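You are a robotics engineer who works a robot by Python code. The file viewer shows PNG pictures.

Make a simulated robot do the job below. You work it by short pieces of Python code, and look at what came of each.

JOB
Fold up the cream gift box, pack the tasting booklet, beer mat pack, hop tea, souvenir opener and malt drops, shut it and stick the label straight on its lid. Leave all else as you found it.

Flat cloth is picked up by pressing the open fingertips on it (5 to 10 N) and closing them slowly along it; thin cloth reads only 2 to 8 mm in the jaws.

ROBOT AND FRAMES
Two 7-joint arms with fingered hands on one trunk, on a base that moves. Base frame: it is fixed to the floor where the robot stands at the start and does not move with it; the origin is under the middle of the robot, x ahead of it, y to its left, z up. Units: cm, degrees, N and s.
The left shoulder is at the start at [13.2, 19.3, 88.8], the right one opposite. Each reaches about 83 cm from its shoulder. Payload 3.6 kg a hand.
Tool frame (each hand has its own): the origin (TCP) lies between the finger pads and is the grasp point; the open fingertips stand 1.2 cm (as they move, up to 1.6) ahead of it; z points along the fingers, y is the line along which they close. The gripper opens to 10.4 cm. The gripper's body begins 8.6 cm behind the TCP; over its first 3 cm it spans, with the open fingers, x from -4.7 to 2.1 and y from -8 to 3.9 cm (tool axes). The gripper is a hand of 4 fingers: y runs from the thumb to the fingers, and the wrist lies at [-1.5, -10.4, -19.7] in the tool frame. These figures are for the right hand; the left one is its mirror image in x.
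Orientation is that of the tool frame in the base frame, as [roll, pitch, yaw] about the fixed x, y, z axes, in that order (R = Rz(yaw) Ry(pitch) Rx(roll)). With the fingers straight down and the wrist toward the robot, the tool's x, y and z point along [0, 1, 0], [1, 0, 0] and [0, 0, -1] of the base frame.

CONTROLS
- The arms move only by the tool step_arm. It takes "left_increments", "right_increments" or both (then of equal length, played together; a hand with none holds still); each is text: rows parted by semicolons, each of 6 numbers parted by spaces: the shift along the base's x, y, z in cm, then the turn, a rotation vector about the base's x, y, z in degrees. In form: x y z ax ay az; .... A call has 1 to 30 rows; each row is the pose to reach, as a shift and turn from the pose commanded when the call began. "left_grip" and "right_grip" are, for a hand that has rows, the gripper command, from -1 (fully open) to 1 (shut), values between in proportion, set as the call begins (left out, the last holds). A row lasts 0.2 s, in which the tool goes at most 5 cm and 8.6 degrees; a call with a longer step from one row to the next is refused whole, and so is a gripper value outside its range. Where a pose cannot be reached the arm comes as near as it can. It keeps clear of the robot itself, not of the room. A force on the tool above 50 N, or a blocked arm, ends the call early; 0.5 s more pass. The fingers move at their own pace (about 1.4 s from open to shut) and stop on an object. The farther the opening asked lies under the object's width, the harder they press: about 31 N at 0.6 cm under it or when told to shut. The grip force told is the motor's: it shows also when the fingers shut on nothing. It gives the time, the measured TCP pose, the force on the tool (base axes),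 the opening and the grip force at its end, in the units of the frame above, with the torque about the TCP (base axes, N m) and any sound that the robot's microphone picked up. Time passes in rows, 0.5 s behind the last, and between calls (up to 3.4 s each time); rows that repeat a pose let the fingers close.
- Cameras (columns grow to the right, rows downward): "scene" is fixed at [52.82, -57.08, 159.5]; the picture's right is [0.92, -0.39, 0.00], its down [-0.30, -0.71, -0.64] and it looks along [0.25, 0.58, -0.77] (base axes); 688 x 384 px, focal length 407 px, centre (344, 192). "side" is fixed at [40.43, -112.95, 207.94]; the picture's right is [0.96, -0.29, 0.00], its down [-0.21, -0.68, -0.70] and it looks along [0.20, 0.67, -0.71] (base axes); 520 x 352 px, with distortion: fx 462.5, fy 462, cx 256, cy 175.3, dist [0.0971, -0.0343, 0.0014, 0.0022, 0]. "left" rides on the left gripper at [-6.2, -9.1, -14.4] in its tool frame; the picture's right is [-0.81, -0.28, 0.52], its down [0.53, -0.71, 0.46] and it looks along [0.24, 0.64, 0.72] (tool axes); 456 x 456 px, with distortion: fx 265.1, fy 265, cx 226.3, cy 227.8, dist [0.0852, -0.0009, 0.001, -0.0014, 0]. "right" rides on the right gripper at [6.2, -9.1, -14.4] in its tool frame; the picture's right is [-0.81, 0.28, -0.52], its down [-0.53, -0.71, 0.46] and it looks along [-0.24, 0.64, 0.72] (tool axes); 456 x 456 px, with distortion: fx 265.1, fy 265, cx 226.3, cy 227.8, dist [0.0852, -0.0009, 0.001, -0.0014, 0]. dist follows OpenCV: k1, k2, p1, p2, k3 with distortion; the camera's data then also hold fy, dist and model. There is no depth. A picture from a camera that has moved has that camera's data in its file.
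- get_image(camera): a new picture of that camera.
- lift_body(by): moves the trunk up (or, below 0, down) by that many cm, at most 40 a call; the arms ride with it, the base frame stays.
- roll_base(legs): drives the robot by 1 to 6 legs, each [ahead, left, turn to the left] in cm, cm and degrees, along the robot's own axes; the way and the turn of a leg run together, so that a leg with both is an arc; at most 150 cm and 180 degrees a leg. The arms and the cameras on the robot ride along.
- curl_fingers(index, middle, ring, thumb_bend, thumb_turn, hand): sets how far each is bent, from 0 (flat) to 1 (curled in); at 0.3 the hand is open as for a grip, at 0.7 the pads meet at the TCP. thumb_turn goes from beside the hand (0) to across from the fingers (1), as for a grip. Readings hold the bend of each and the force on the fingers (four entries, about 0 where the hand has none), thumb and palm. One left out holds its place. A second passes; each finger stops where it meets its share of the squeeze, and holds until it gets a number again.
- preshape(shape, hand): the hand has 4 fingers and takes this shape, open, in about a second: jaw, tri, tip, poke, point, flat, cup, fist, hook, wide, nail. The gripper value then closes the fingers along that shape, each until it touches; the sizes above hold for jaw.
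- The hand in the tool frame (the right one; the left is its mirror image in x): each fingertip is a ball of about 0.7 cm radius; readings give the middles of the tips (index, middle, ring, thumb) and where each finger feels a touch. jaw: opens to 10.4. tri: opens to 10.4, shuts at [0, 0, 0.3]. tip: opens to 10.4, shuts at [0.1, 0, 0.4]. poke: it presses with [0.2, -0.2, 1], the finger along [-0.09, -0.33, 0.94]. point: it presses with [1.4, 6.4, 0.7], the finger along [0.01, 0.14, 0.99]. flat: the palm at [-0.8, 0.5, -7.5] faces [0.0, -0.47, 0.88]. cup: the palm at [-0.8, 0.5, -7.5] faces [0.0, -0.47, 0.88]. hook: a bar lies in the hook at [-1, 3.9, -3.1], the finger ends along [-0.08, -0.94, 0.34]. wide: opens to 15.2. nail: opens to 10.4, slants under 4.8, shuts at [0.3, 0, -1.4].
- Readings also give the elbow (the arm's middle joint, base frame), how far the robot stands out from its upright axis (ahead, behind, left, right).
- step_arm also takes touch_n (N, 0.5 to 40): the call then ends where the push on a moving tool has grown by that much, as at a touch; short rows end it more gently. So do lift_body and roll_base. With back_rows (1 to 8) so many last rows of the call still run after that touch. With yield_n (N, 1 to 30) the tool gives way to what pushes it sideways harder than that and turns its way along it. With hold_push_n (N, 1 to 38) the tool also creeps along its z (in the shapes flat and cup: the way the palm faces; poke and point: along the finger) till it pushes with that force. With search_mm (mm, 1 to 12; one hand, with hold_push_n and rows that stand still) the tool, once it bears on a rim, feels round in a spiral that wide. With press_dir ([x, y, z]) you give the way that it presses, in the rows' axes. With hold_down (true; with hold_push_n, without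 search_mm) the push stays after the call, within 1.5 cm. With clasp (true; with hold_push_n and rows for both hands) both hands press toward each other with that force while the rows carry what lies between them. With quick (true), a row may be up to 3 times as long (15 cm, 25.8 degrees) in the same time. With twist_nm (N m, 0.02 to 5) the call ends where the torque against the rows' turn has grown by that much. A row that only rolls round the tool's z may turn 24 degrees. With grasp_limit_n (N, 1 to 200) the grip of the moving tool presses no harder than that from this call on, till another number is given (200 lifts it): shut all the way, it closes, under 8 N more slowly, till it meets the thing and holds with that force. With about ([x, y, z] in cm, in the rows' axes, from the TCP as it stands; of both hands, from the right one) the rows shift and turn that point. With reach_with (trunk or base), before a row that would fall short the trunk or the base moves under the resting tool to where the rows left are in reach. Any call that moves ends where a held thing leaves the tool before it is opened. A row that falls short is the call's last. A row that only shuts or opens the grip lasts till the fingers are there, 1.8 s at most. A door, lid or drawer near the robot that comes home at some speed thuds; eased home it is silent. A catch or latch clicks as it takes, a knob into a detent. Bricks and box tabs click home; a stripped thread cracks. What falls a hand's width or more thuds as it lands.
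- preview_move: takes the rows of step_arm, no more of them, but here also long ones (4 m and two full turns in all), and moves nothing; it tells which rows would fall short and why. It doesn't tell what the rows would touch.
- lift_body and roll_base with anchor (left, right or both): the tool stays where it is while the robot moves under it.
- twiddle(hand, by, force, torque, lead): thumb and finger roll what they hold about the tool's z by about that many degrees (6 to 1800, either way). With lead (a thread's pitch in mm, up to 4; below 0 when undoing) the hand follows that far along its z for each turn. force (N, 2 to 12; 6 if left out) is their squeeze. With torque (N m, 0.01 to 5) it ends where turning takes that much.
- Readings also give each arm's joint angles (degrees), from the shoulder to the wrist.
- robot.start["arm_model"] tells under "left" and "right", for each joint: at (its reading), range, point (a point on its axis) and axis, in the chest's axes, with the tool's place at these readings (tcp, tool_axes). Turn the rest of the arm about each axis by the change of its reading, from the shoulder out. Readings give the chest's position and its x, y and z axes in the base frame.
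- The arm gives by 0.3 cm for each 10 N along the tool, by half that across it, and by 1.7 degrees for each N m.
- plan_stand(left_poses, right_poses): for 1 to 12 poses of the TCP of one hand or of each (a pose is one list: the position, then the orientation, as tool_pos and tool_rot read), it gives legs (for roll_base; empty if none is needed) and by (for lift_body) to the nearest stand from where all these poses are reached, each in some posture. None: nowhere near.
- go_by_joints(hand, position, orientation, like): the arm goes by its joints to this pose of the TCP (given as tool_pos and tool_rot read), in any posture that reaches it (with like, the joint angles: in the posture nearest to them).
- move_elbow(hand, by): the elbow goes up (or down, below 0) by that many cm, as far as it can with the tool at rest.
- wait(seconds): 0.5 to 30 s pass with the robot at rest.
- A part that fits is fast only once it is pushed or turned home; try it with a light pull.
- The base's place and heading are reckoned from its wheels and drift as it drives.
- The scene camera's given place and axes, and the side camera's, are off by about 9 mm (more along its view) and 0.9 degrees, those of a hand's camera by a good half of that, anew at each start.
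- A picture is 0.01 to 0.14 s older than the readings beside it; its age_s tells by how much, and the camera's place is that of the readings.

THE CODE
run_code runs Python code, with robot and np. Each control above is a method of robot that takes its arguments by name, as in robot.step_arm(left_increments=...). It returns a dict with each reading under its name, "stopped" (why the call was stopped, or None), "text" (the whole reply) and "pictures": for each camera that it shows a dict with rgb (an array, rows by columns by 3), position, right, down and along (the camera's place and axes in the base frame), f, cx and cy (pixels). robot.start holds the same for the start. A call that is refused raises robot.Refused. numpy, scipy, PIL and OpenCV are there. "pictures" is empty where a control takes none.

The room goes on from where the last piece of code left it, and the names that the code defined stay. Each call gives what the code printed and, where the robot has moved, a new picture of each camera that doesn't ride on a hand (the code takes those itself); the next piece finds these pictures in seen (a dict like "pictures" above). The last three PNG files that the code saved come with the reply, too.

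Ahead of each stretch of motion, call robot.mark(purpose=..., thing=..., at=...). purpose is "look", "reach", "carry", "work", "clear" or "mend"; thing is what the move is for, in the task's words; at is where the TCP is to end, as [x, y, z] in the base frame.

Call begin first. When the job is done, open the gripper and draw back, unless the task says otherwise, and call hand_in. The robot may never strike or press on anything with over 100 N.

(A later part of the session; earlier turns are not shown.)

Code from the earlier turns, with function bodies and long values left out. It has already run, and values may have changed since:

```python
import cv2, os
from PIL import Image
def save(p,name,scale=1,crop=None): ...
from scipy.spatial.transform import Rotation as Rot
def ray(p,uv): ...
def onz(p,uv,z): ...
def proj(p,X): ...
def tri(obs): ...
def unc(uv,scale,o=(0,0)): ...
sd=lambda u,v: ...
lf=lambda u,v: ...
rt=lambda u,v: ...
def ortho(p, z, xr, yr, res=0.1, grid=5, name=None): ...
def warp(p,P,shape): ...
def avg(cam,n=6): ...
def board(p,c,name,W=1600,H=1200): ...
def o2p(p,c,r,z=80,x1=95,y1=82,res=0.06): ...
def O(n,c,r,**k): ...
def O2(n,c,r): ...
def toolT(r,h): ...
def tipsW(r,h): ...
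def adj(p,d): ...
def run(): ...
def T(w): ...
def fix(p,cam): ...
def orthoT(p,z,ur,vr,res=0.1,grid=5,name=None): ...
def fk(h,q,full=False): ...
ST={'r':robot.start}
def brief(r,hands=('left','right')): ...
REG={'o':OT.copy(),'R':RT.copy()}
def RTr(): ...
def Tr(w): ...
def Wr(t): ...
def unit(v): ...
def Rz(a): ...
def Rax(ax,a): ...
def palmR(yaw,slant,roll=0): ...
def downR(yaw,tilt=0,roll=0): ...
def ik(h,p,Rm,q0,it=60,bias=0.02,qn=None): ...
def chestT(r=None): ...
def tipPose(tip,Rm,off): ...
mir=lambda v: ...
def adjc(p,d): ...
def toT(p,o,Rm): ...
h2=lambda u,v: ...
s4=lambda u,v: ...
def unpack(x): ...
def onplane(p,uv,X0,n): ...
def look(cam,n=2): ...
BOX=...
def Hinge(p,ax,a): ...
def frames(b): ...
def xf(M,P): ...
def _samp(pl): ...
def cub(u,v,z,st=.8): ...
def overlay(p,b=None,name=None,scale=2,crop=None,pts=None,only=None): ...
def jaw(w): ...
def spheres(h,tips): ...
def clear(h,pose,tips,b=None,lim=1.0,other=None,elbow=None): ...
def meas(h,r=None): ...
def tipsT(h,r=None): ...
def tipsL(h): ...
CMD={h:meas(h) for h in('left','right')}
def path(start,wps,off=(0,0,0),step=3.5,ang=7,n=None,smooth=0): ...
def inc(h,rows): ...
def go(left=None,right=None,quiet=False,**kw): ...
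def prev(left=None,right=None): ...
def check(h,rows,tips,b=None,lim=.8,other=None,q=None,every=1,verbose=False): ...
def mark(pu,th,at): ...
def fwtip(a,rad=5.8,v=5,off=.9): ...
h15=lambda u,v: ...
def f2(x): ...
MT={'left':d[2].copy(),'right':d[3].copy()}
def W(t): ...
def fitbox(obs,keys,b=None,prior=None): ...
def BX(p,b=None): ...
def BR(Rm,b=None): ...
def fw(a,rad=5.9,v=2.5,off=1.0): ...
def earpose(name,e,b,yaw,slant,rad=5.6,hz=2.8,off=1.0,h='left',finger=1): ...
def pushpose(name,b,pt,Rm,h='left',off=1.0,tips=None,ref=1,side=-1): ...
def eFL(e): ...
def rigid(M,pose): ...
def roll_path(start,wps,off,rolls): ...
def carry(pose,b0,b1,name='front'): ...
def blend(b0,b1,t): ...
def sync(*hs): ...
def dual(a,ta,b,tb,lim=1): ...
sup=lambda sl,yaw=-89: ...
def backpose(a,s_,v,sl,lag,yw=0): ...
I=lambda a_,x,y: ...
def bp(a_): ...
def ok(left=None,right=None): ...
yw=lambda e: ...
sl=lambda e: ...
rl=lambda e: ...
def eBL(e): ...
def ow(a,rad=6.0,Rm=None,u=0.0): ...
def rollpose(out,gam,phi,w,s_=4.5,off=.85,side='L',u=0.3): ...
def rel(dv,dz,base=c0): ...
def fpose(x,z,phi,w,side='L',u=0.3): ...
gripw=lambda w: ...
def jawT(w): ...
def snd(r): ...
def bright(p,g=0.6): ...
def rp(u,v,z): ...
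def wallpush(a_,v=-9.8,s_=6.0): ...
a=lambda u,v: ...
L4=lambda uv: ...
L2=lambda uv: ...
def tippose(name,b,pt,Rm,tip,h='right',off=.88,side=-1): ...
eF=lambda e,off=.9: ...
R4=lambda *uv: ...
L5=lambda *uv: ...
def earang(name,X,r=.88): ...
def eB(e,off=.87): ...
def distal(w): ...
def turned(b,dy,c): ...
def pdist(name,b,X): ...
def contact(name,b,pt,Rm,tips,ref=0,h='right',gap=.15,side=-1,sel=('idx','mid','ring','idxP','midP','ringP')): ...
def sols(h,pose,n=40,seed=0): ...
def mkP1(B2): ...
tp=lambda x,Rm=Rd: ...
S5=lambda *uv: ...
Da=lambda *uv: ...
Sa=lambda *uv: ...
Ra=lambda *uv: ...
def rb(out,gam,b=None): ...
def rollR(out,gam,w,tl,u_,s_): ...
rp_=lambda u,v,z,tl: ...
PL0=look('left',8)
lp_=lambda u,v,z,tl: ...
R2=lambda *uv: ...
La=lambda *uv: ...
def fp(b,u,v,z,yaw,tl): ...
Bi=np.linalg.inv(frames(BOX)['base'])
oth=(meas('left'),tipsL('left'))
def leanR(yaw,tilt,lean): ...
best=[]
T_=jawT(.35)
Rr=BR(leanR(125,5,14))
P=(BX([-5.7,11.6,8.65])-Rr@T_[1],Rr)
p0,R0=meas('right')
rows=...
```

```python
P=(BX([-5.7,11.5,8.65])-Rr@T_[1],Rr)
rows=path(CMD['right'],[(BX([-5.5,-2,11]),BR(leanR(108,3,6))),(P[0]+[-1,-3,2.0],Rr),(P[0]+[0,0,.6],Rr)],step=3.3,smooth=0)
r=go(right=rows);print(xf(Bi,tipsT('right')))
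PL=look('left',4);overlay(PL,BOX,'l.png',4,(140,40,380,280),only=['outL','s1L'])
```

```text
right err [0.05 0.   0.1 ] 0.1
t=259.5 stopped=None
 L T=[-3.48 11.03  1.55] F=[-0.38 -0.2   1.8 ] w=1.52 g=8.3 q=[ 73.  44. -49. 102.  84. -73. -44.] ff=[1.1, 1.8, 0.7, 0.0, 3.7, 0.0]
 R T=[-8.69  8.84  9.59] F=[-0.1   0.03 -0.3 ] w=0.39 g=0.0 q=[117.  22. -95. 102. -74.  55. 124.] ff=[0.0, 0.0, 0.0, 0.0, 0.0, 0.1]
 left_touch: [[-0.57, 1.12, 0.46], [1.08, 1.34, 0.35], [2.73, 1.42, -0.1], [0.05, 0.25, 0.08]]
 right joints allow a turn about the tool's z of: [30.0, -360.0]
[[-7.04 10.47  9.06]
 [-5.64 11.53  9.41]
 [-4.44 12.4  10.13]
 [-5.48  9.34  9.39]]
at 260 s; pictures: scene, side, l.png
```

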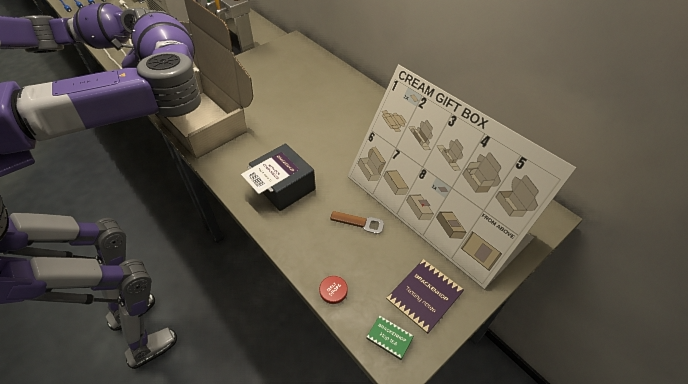

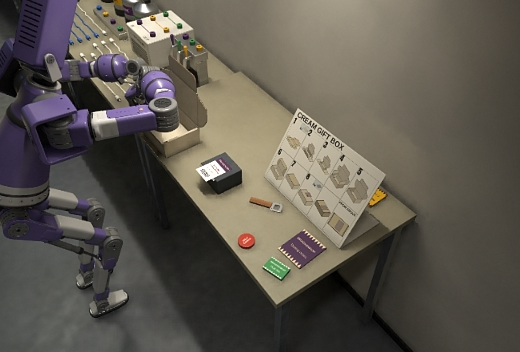

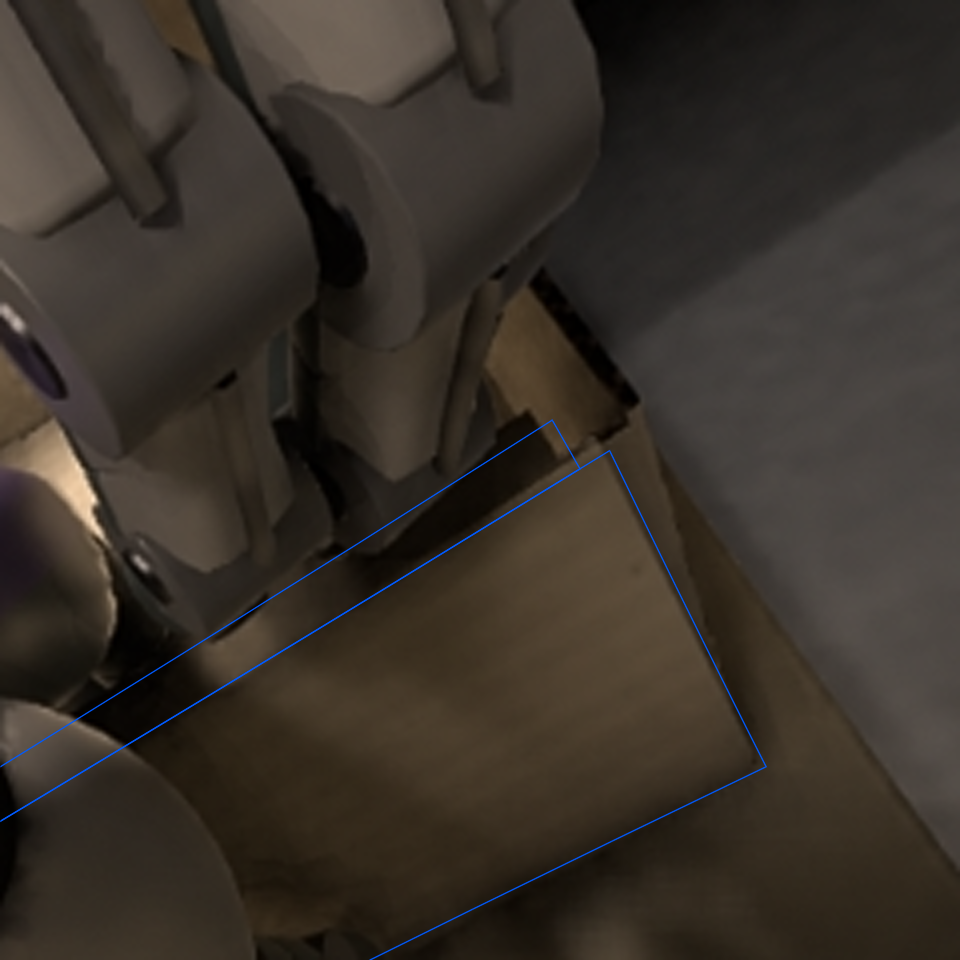

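```python
p=P[0]+[0,0,-.1]
mark('work','left wall of the gift box',p+[0,0,-.3])
r=go(right=[(p,Rr)]+[(p+[0,0,-.35],Rr)]*6,hold_push_n=18,press_dir=[0,0,-1],hold_down=True);snd(r);print(xf(Bi,tipsT('right')))
PL=look('left',4);PR=look('right',4);overlay(PL,BOX,'l.png',4,(140,40,380,280),only=['outL','s1L']);save(bright(PR),'r.png',2)
```

```text
right err [-0.05  0.29  0.4 ] 0.9
t=261.4 stopped=None
 L T=[-3.49 11.08  1.46] F=[ 0.74  1.34 -0.1 ] w=1.55 g=9.1 q=[ 73.  44. -49. 102.  84. -73. -44.] ff=[0.9, 1.2, 0.6, 0.0, 3.8, 0.1]
 R T=[-8.8   9.13  8.84] F=[ 1.   -1.16 21.6 ] w=0.25 g=0.1 q=[116.  22. -95. 102. -75.  53. 124.] ff=[7.9, 19.8, 0.1, 0.0, 0.1, 0.0]
 left_mean force: [0.59, 0.92, 0.23]
 left_touch: [[-0.55, 1.21, 0.41], [1.15, 1.32, 0.35], [2.8, 1.49, -0.01], [-0.04, 0.3, 0.09]]
 right_mean force: [-0.48, -0.8, 19.92]
 right_still pressing with: 18
 right_touch: [[0.21, 0.92, 1.02], [-0.69, 0.6, 1.1], None, None]
 right joints allow a turn about the tool's z of: [30.0, -360.0]
 heard: click, click, click, click
['heard: click, click, click, click']
[[-6.91 10.59  8.46]
 [-5.69 11.78  8.65]
 [-4.55 12.68  9.43]
 [-5.59  9.63  8.63]]
at 261 s; pictures: scene, side, l.png, r.png
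```

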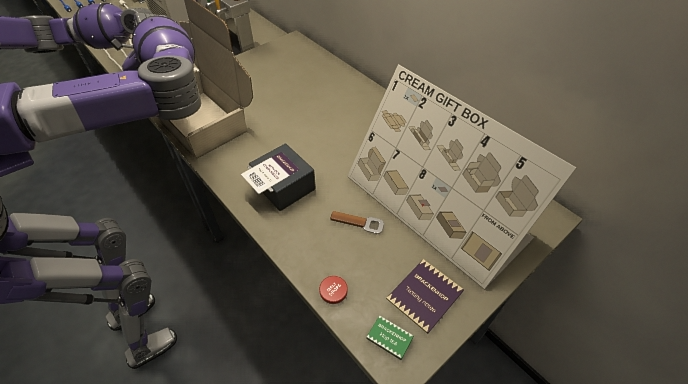

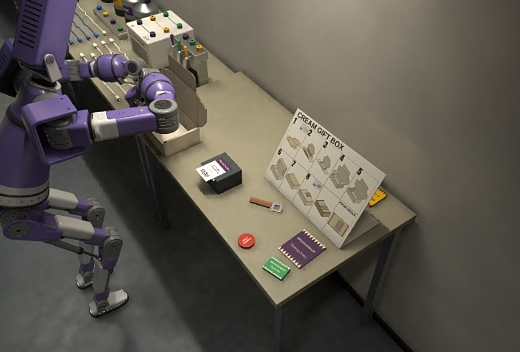

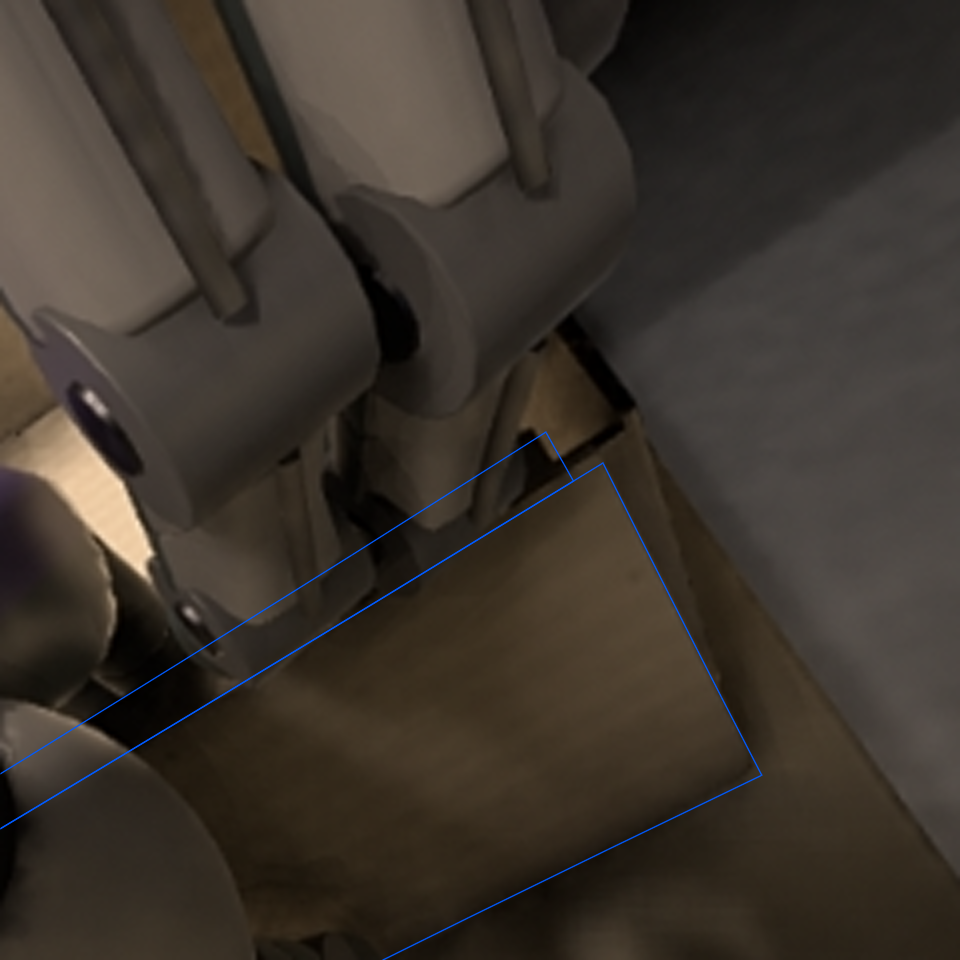

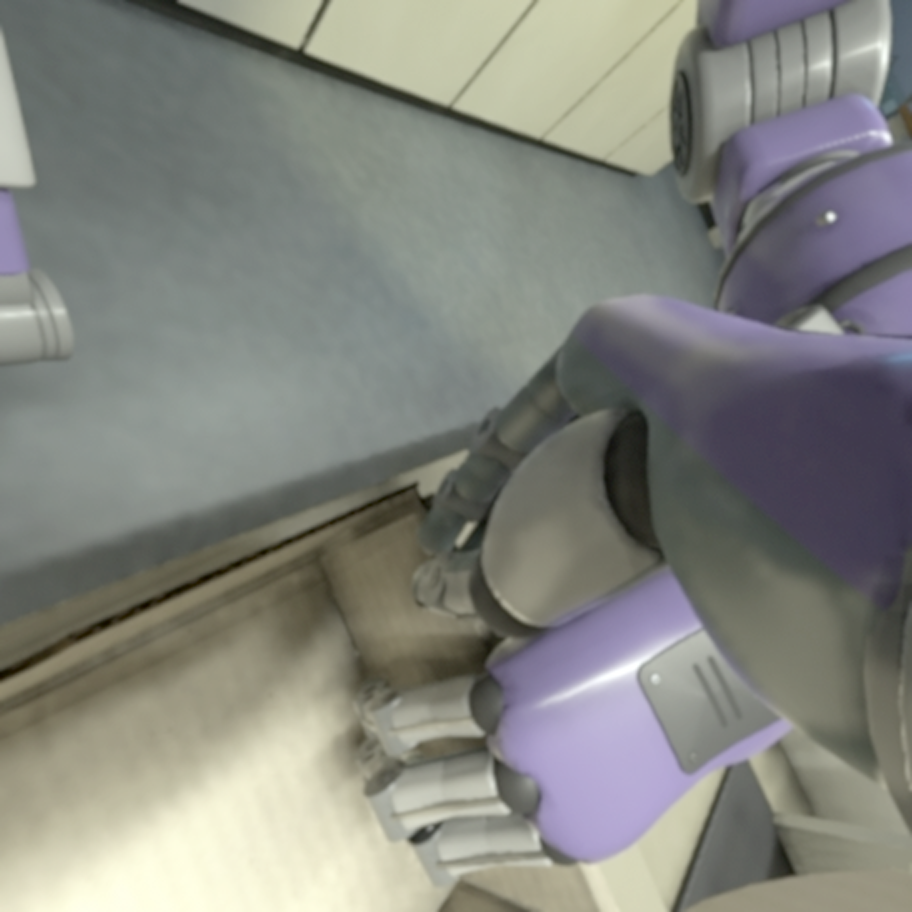

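```python
CMD['left']=meas('left');pl,Rl=CMD['left'];print(xf(Bi,pl))
rows=[(pl,Rl),(pl+[0,-.3,.1],Rl),(pl+[.3,-.7,.6],Rl)]+path((pl+[.3,-.7,.6],Rl),[(pl+[.9,-.8,5],Rl),(pl+[1,0,9.2],Rl),(pl+[0,5,11.5],Rl)],step=2.8)
othR=(meas('right'),tipsL('right'));check('left',rows[2:],jawT(4.5),BOX,.4,othR)
mark('clear','left wall of the gift box',rows[-1][0])
r=go(left=rows,left_grip=gripw(4.5));snd(r)
PR=look('right',6);PS=look('scene',4);save(bright(PR,.8),'r.png',4,(120,220,340,456));PL=look('left',4);save(PL,'l.png',2)
```

```text
[[-0.92 12.42  1.46]]
    0 [-3.2 10.4  2.1] {'other': ('thP', 'ring', 1.1)}  
    1 [-2.9 10.3  4.4] {'other': ('thP', 'ring', 1.7)}  
    3 [-2.5 10.8  9.1] {'other': ('palm', 'palm', 1.3)}  
    4 [-2.6 11.8 11. ] {'other': ('palm', 'palm', 0.9)}  
    5 [-3.1 13.9 12. ] {'other': ('palm', 'palm', 1.5)}  
    6 [-3.5 16.1 13. ] {}  [ 82.  51. -42. 106.  96. -85. -40.]
   left err [0.   0.07 0.08] 0.1
t=265.5 stopped=None
 L T=[-3.48 16.15 13.04] F=[ 0.16 -0.16 -0.3 ] w=4.55 g=0.0 q=[ 82.  51. -41. 106.  96. -85. -40.] ff=[0.1, 0.0, 0.1, 0.1, 0.0, 0.0]
 R T=[-8.82  9.1   8.86] F=[ 0.07 -2.75 17.2 ] w=0.35 g=0.1 q=[116.  22. -95. 102. -74.  54. 124.] ff=[10.4, 8.7, 0.1, 0.1, 0.0, 0.0]
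 right_still pressing with: 18
 right_touch: [[0.23, 1.17, 0.98], [-0.73, 0.59, 1.03], None, None]
 left joints allow a turn about the tool's z of: [150.0, -110.0]
[]
at 265 s; pictures: scene, side, r.png, l.png
```

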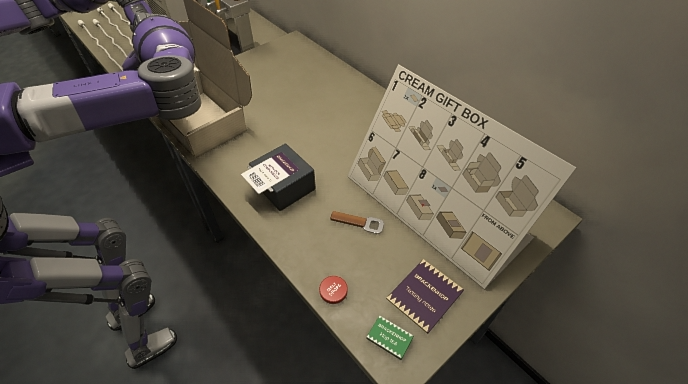

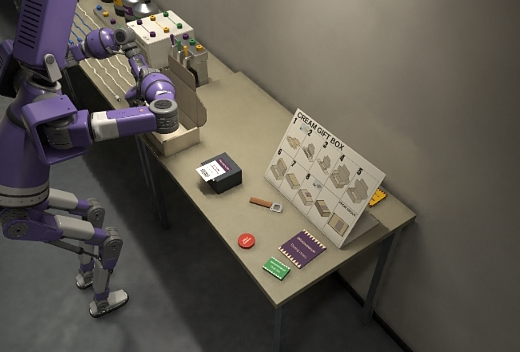

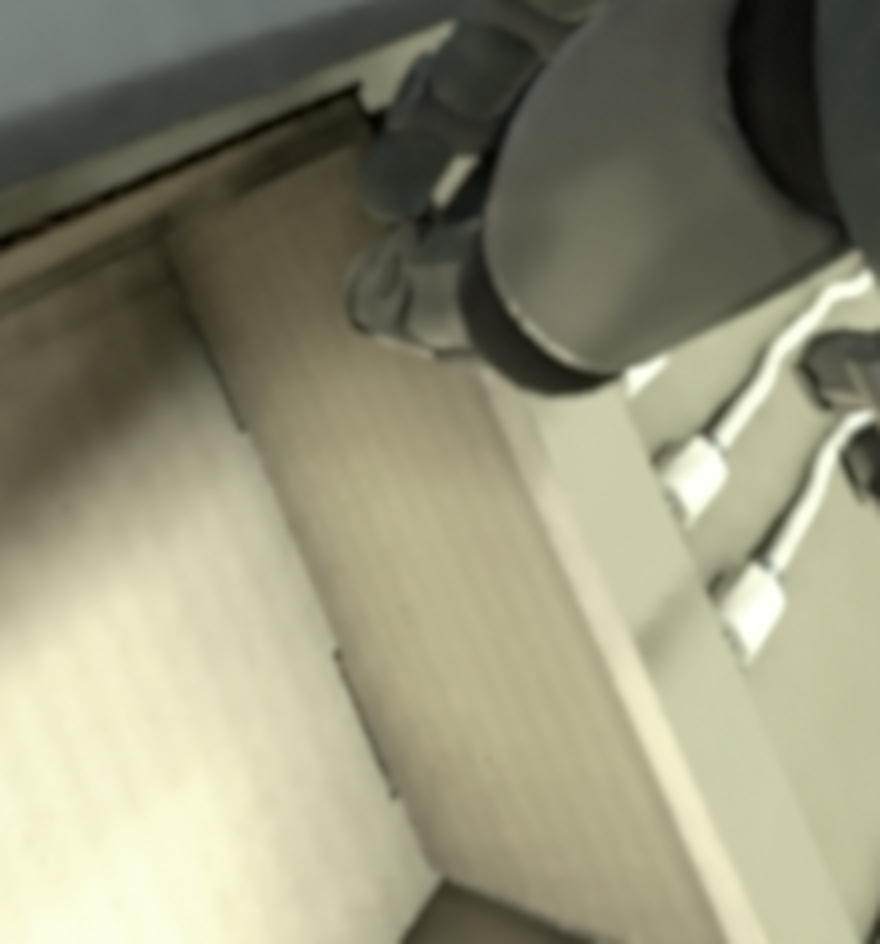

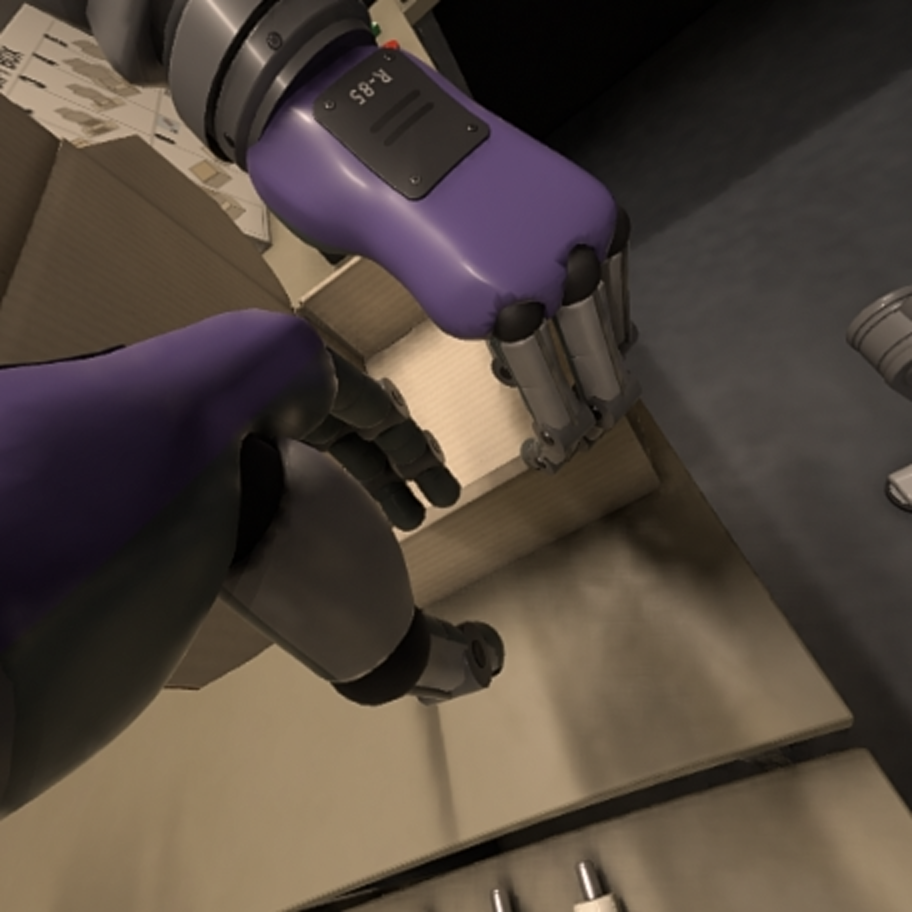

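```python
r=robot.wait(seconds=4);ST['r']=r;snd(r)
pm,Rm=meas('right');CMD['right']=(np.array([P[0][0],P[0][1],pm[2]-.95]),Rr)
p=CMD['right'][0]
rows=[(p+[0,0,z],Rr) for z in(.4,.8,1.3,2.2)]+[(p+[0,-1.5,3.5],Rr)]
mark('clear','left wall of the gift box',rows[-1][0])
r=go(right=rows);snd(r)
PR=look('right',6);PS=look('scene',4);save(bright(PR,.8),'r.png',4,(120,220,340,456));PL=look('left',4);save(PL,'l.png',2)
```

```text
[]
   right err [ 0.05 -0.05 -0.13] 0.2
t=271.0 stopped=None
 L T=[-3.29 16.04 12.98] F=[0.06 0.51 0.5 ] w=4.55 g=0.0 q=[ 82.  50. -41. 106.  96. -85. -40.] ff=[0.1, 0.0, 0.0, 0.1, 0.0, 0.0]
 R T=[-8.69  7.29 11.5 ] F=[-0.1   0.03 -0.1 ] w=0.3 g=0.1 q=[119.  24. -93. 104. -72.  57. 124.] ff=[0.1, 0.0, 0.1, 0.1, 0.0, 0.0]
 right joints allow a turn about the tool's z of: [30.0, -360.0]
[]
at 271 s; pictures: scene, side, r.png, l.png
```

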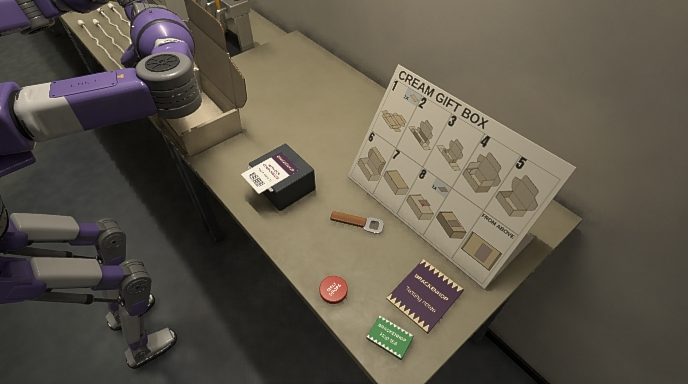

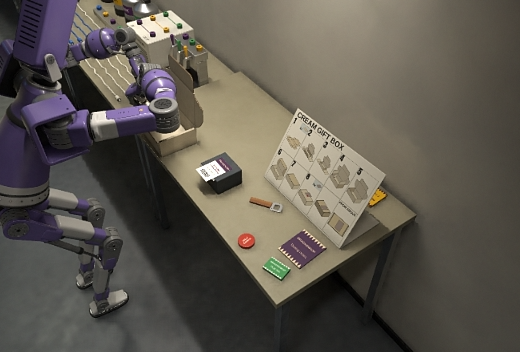

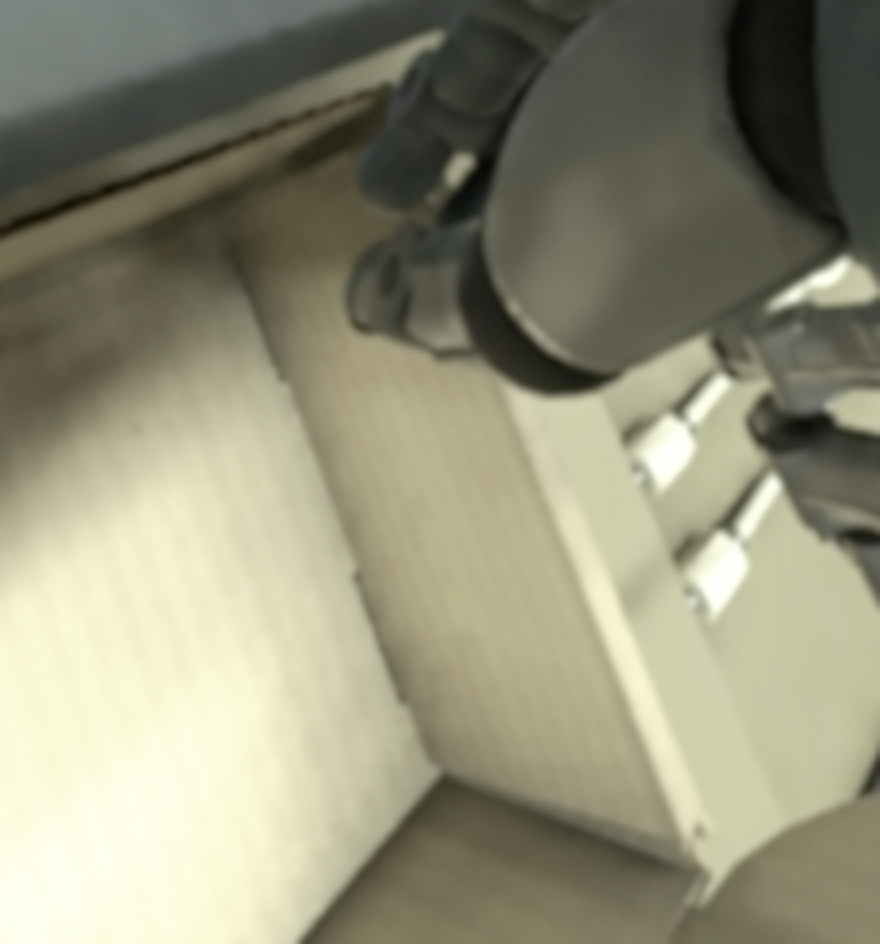

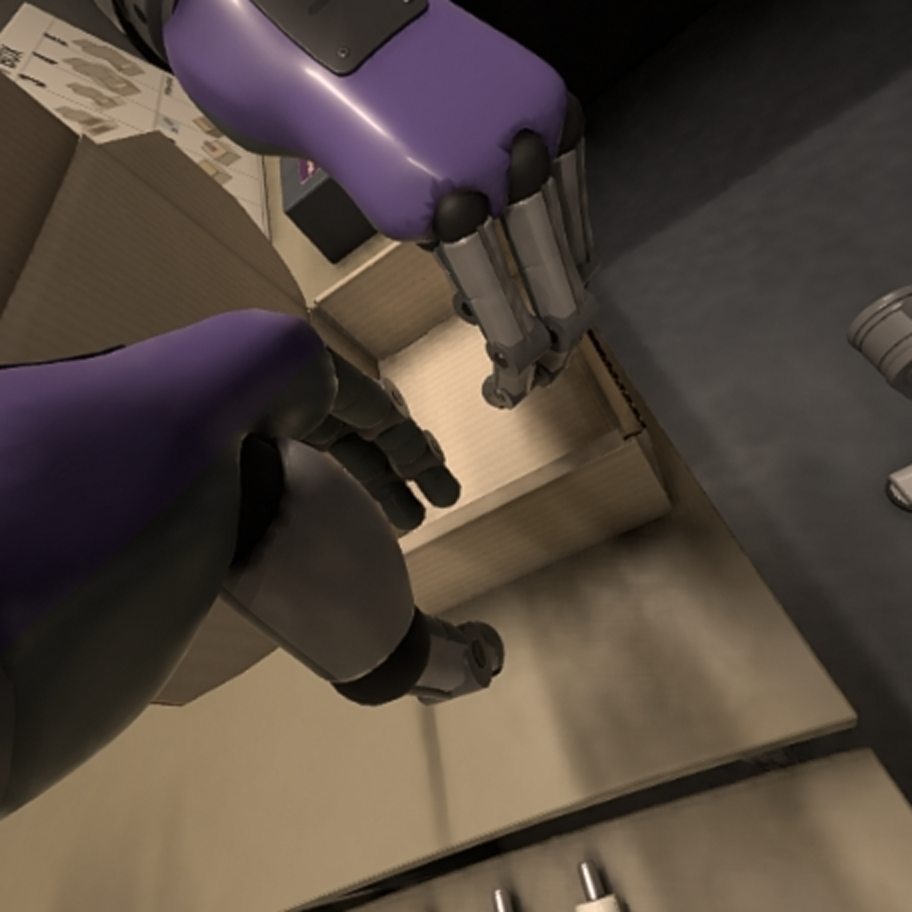

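```python
PS=look('scene',16);PD=look('side',16)
save(PS,'s.png',4,(300,160,600,384));save(PD,'d.png',5,(240,100,440,320))
print(robot.start['pictures'].keys())
ims=[robot.start['pictures'][k]['rgb'] for k in('left','right') if k in robot.start['pictures']]
if ims:Image.fromarray(np.hstack(ims)).resize((1368,684)).save('st.png')
```

```text
dict_keys(['scene', 'right', 'left', 'side'])
at 271 s; pictures: s.png, d.png, st.png
```

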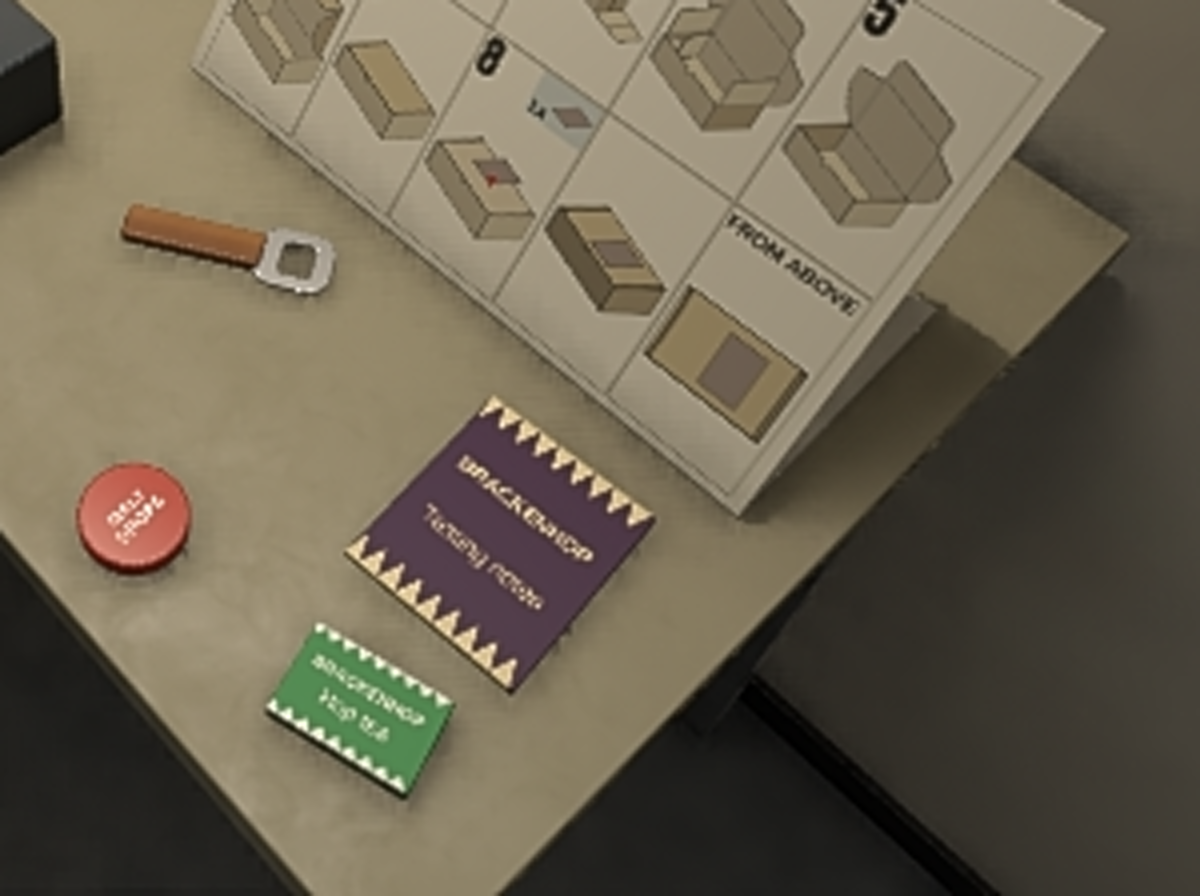

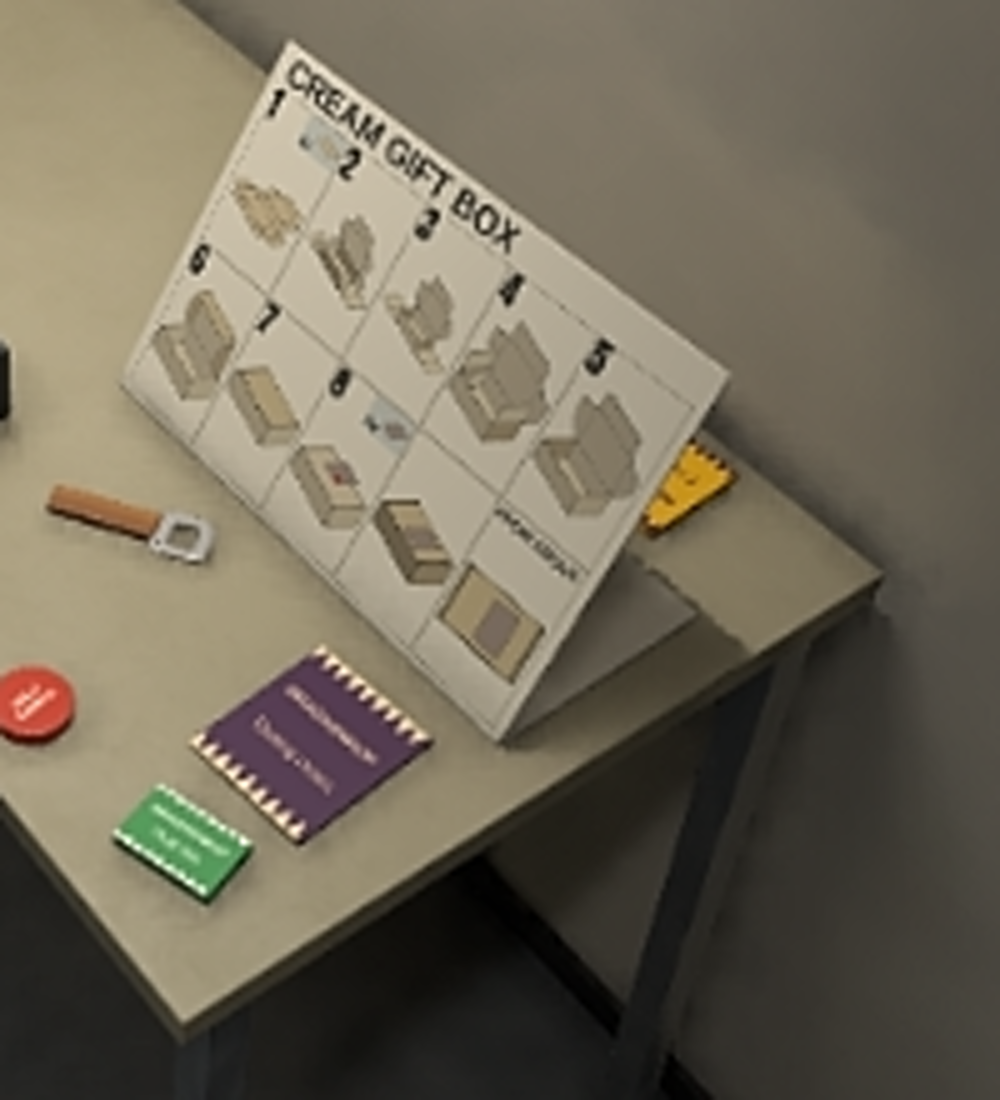

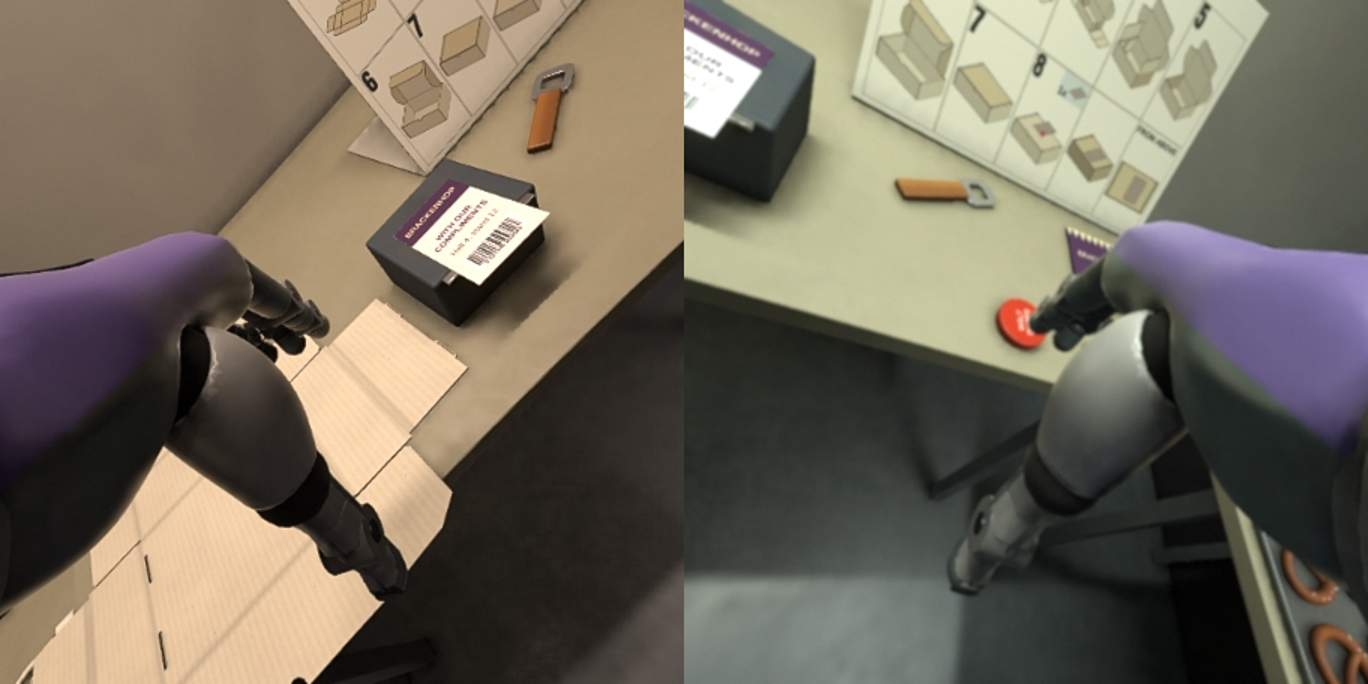

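```python
SR=toT(adjc(robot.start['pictures']['right'],MT['right']),REG['o'],REG['R'])
print(SR['position'])
save(bright(SR,.7),'a.png',4,(260,230,456,456))
for uv in((353,322),(365,360),(400,455),(388,360)):print(uv,[onz(SR,uv,z).round(1) for z in(0,-5,-10)])
print(onz(SR,(224,216),1.5))
PL=look('left',6);save(bright(PL0,.7),'b.png',8,(100,0,220,70));print(PL0['position'])
```

```text
[-31.32 -50.02  30.25]
(353, 322) [array([-18.8, -92.5,   0. ]), array([-16.7, -99.5,  -5. ]), array([ -14.6, -106.5,  -10. ])]
(365, 360) [array([-24.4, -93. ,   0. ]), array([ -23.2, -100.1,   -5. ]), array([ -22.1, -107.3,  -10. ])]
(400, 455) [array([-35.1, -94.9,   0. ]), array([ -35.7, -102.3,   -5. ]), array([ -36.4, -109.7,  -10. ])]
(388, 360) [array([-23.7, -98.9,   0. ]), array([ -22.5, -107. ,   -5. ]), array([ -21.2, -115.1,  -10. ])]
[ -7.66 -65.86   1.5 ]
[-11.23  19.52  15.17]
at 271 s; pictures: a.png, b.png
```

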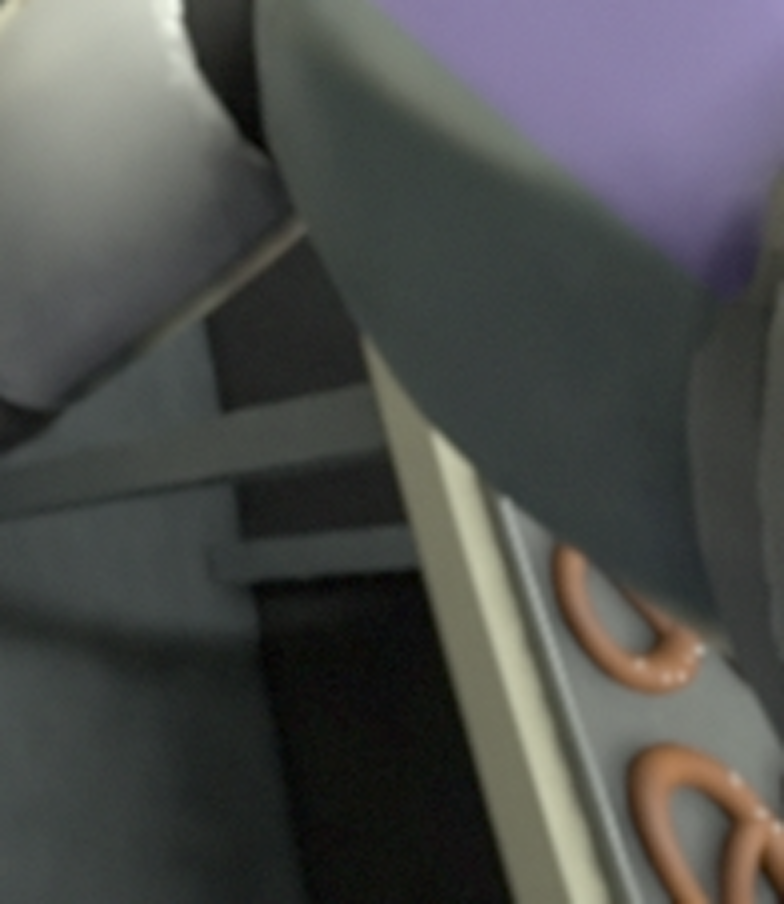

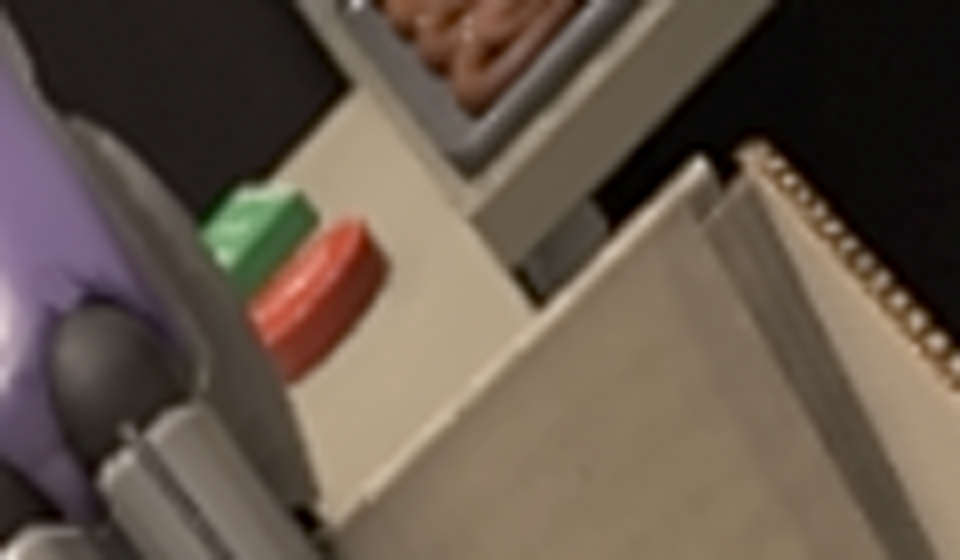

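```python
Da=lambda *uv:np.array(unc(uv,5,(240,100)));Sa=lambda *uv:np.array(unc(uv,4,(300,160)))
print('mats',[onz(PD,Da(*p),.5).round(1) for p in((652,527),(737,474),(695,440))], 'bottom',onz(PD,Da(655,535),-.3))
print('table corners',onz(PD,Da(882,578),-.3),onz(PS,Sa(1128,236),-.3),onz(PD,Da(181,1020),-.3))
print('leg rear',onz(PD,Da(697,617),-.3),onz(PS,Sa(945,305),-.3),'front',onz(PD,Da(520,725),-.3),onz(PS,Sa(775,480),-.3))
print('board BR',onz(PD,Da(500,741),-.3),onz(PS,Sa(740,516),-.3),'TR',tri([(PD,Da(730,373)),(PS,Sa(1104,32))]))
L0=onz(PD,Da(697,617),-.3);print('leg edge',onplane(PD,Da(632,553),L0,np.array([0,1,0])),onplane(PS,Sa(915,290),onz(PS,Sa(945,305),-.3),np.array([0,1,0])))
print('wall base',onz(PD,Da(480,880),-80.3),onz(PD,Da(700,1090),-80.3),onz(PS,Sa(750,700),-80.3),onz(PS,Sa(975,890),-80.3))
# neighbour table
Aa=lambda *uv:np.array(unc(uv,4,(260,230)))
o1,d1=ray(SR,Aa(432,430));_,d2=ray(SR,Aa(573,903));n=np.cross(d1,d2)
Cn=onplane(PL0,unc((472,212),8,(100,0)),o1,n);print('neighbour corner',Cn,onz(SR,Aa(432,430),Cn[2]),onz(SR,Aa(573,903),Cn[2]),onz(PL0,unc((300,2),8,(100,0)),Cn[2]),onz(PL0,unc((690,2),8,(100,0)),Cn[2]))
def poseW(p):
    return [round(float(x),2) for x in list(Wr(p[0]))+list(Rot.from_matrix(RTr()@p[1]).as_euler('xyz',degrees=True))]
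for Rm in(downR(90,0),downR(0,0),downR(60,40)):
    s=robot.plan_stand(right_poses=[poseW((np.array([43,-75,1.]),Rm))]);print(s['text'])
```

```text
mats [array([ 38.6, -78.9,   0.5]), array([ 47.4, -78.7,   0.5]), array([ 47.3, -74.5,   0.5])] bottom [ 38.85 -79.17  -0.3 ]
table corners [ 48.99 -91.03  -0.3 ] [ 49.09 -90.6   -0.3 ] [-12.31 -90.7   -0.3 ]
leg rear [ 35.83 -86.25  -0.3 ] [ 36.67 -86.29  -0.3 ] front [ 19.42 -86.17  -0.3 ] [ 20.23 -86.61  -0.3 ]
board BR [ 17.44 -86.39  -0.3 ] [ 17.15 -86.67  -0.3 ] TR (array([ 31.84, -86.28,  26.1 ]), array([0.13, 0.13]))
leg edge [ 26.76 -86.25  12.69] [ 26.85 -86.29  10.8 ]
wall base [ 50.88 -60.71 -80.3 ] [ 52.58 -89.71 -80.3 ] [ 50.21 -89.16 -80.3 ] [  51.45 -113.1   -80.3 ]
neighbour corner [ -12.94 -108.15   -8.64] [ -17.73 -108.22   -8.64] [ -36.23 -108.47   -8.64] [ -12.28 -185.6    -8.64] [ -25.63 -105.52   -8.64]
legs: [[37.5, -52.5, 0.0]]
by: 0.0
legs: [[37.5, -37.5, 0.0]]
by: 0.0
legs: [[30.0, -60.0, 0.0], [0.0, 0.0, 15.0]]
by: -10.0
at 271 s; pictures: scene, side
```

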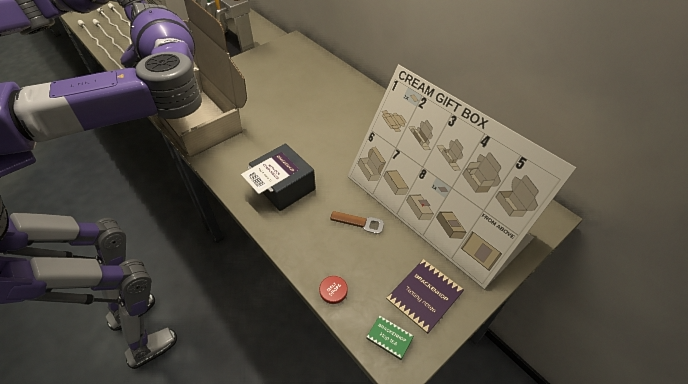

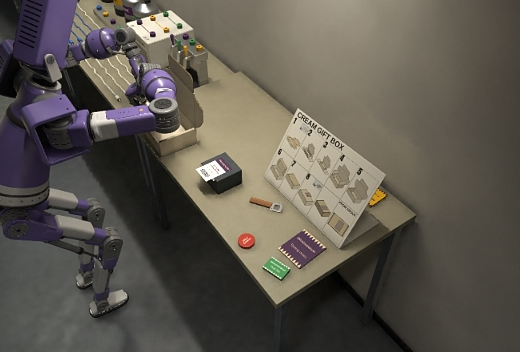

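```python
def armpts(h,q=None,chest=None):
    Cp,Ca=chest or chestT();q=np.array(ST['r'][h+'_joint angles'] if q is None else q,float);P_,R_,pt,ax=fk(h,q,True)
    return pt@Ca.T+Cp,ax@Ca.T
pt,ax=armpts('right');print(pt,ax,np.linalg.norm(np.diff(pt,axis=0),axis=1))
def drawsph(p,S,name,scale=2,crop=None):
    im=p['rgb'];o_=np.zeros(2)
    if crop:im=im[crop[1]:crop[3],crop[0]:crop[2]];o_=np.array(crop[:2])
    im=cv2.resize(im,None,fx=scale,fy=scale,interpolation=cv2.INTER_CUBIC)
    for s_ in S:
        X=np.array(s_[:3]);d=(X-p['position'])@p['along']
        if d<5:continue
        c_=((proj(p,X[None])[0]-o_+.5)*scale-.5).astype(int);cv2.circle(im,tuple(c_.tolist()),int(s_[3]*p['f']/d*scale),(0,255,255),1,cv2.LINE_AA);cv2.circle(im,tuple(c_.tolist()),2,(255,0,0),-1)
    Image.fromarray(im).save(name)
S=[[*x,5] for x in pt]+[[*x,5] for x in armpts('left')[0]]+[[*chestT()[0],10]]
drawsph(PS,S,'s.png',4,(0,0,270,384));drawsph(PD,S,'d.png',4,(0,0,220,330))
```

```text
[[-43.06 -12.36  34.  ]
 [-43.1  -19.16  34.  ]
 [-34.6  -23.08  33.84]
 [-13.55 -29.57  33.29]
 [ -9.   -21.06  32.73]
 [ -5.4   -1.84  31.72]
 [ -6.43   1.21  27.26]] [[-0.01 -1.    0.  ]
 [-0.02  0.   -1.  ]
 [ 0.91 -0.42 -0.02]
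 [ 0.04  0.04  1.  ]
 [ 0.18  0.98 -0.05]
 [-0.92  0.19  0.34]
 [-0.19  0.55 -0.81]] [ 6.8   9.36 22.04  9.67 19.58  5.5 ]
at 271 s; pictures: s.png, d.png
```

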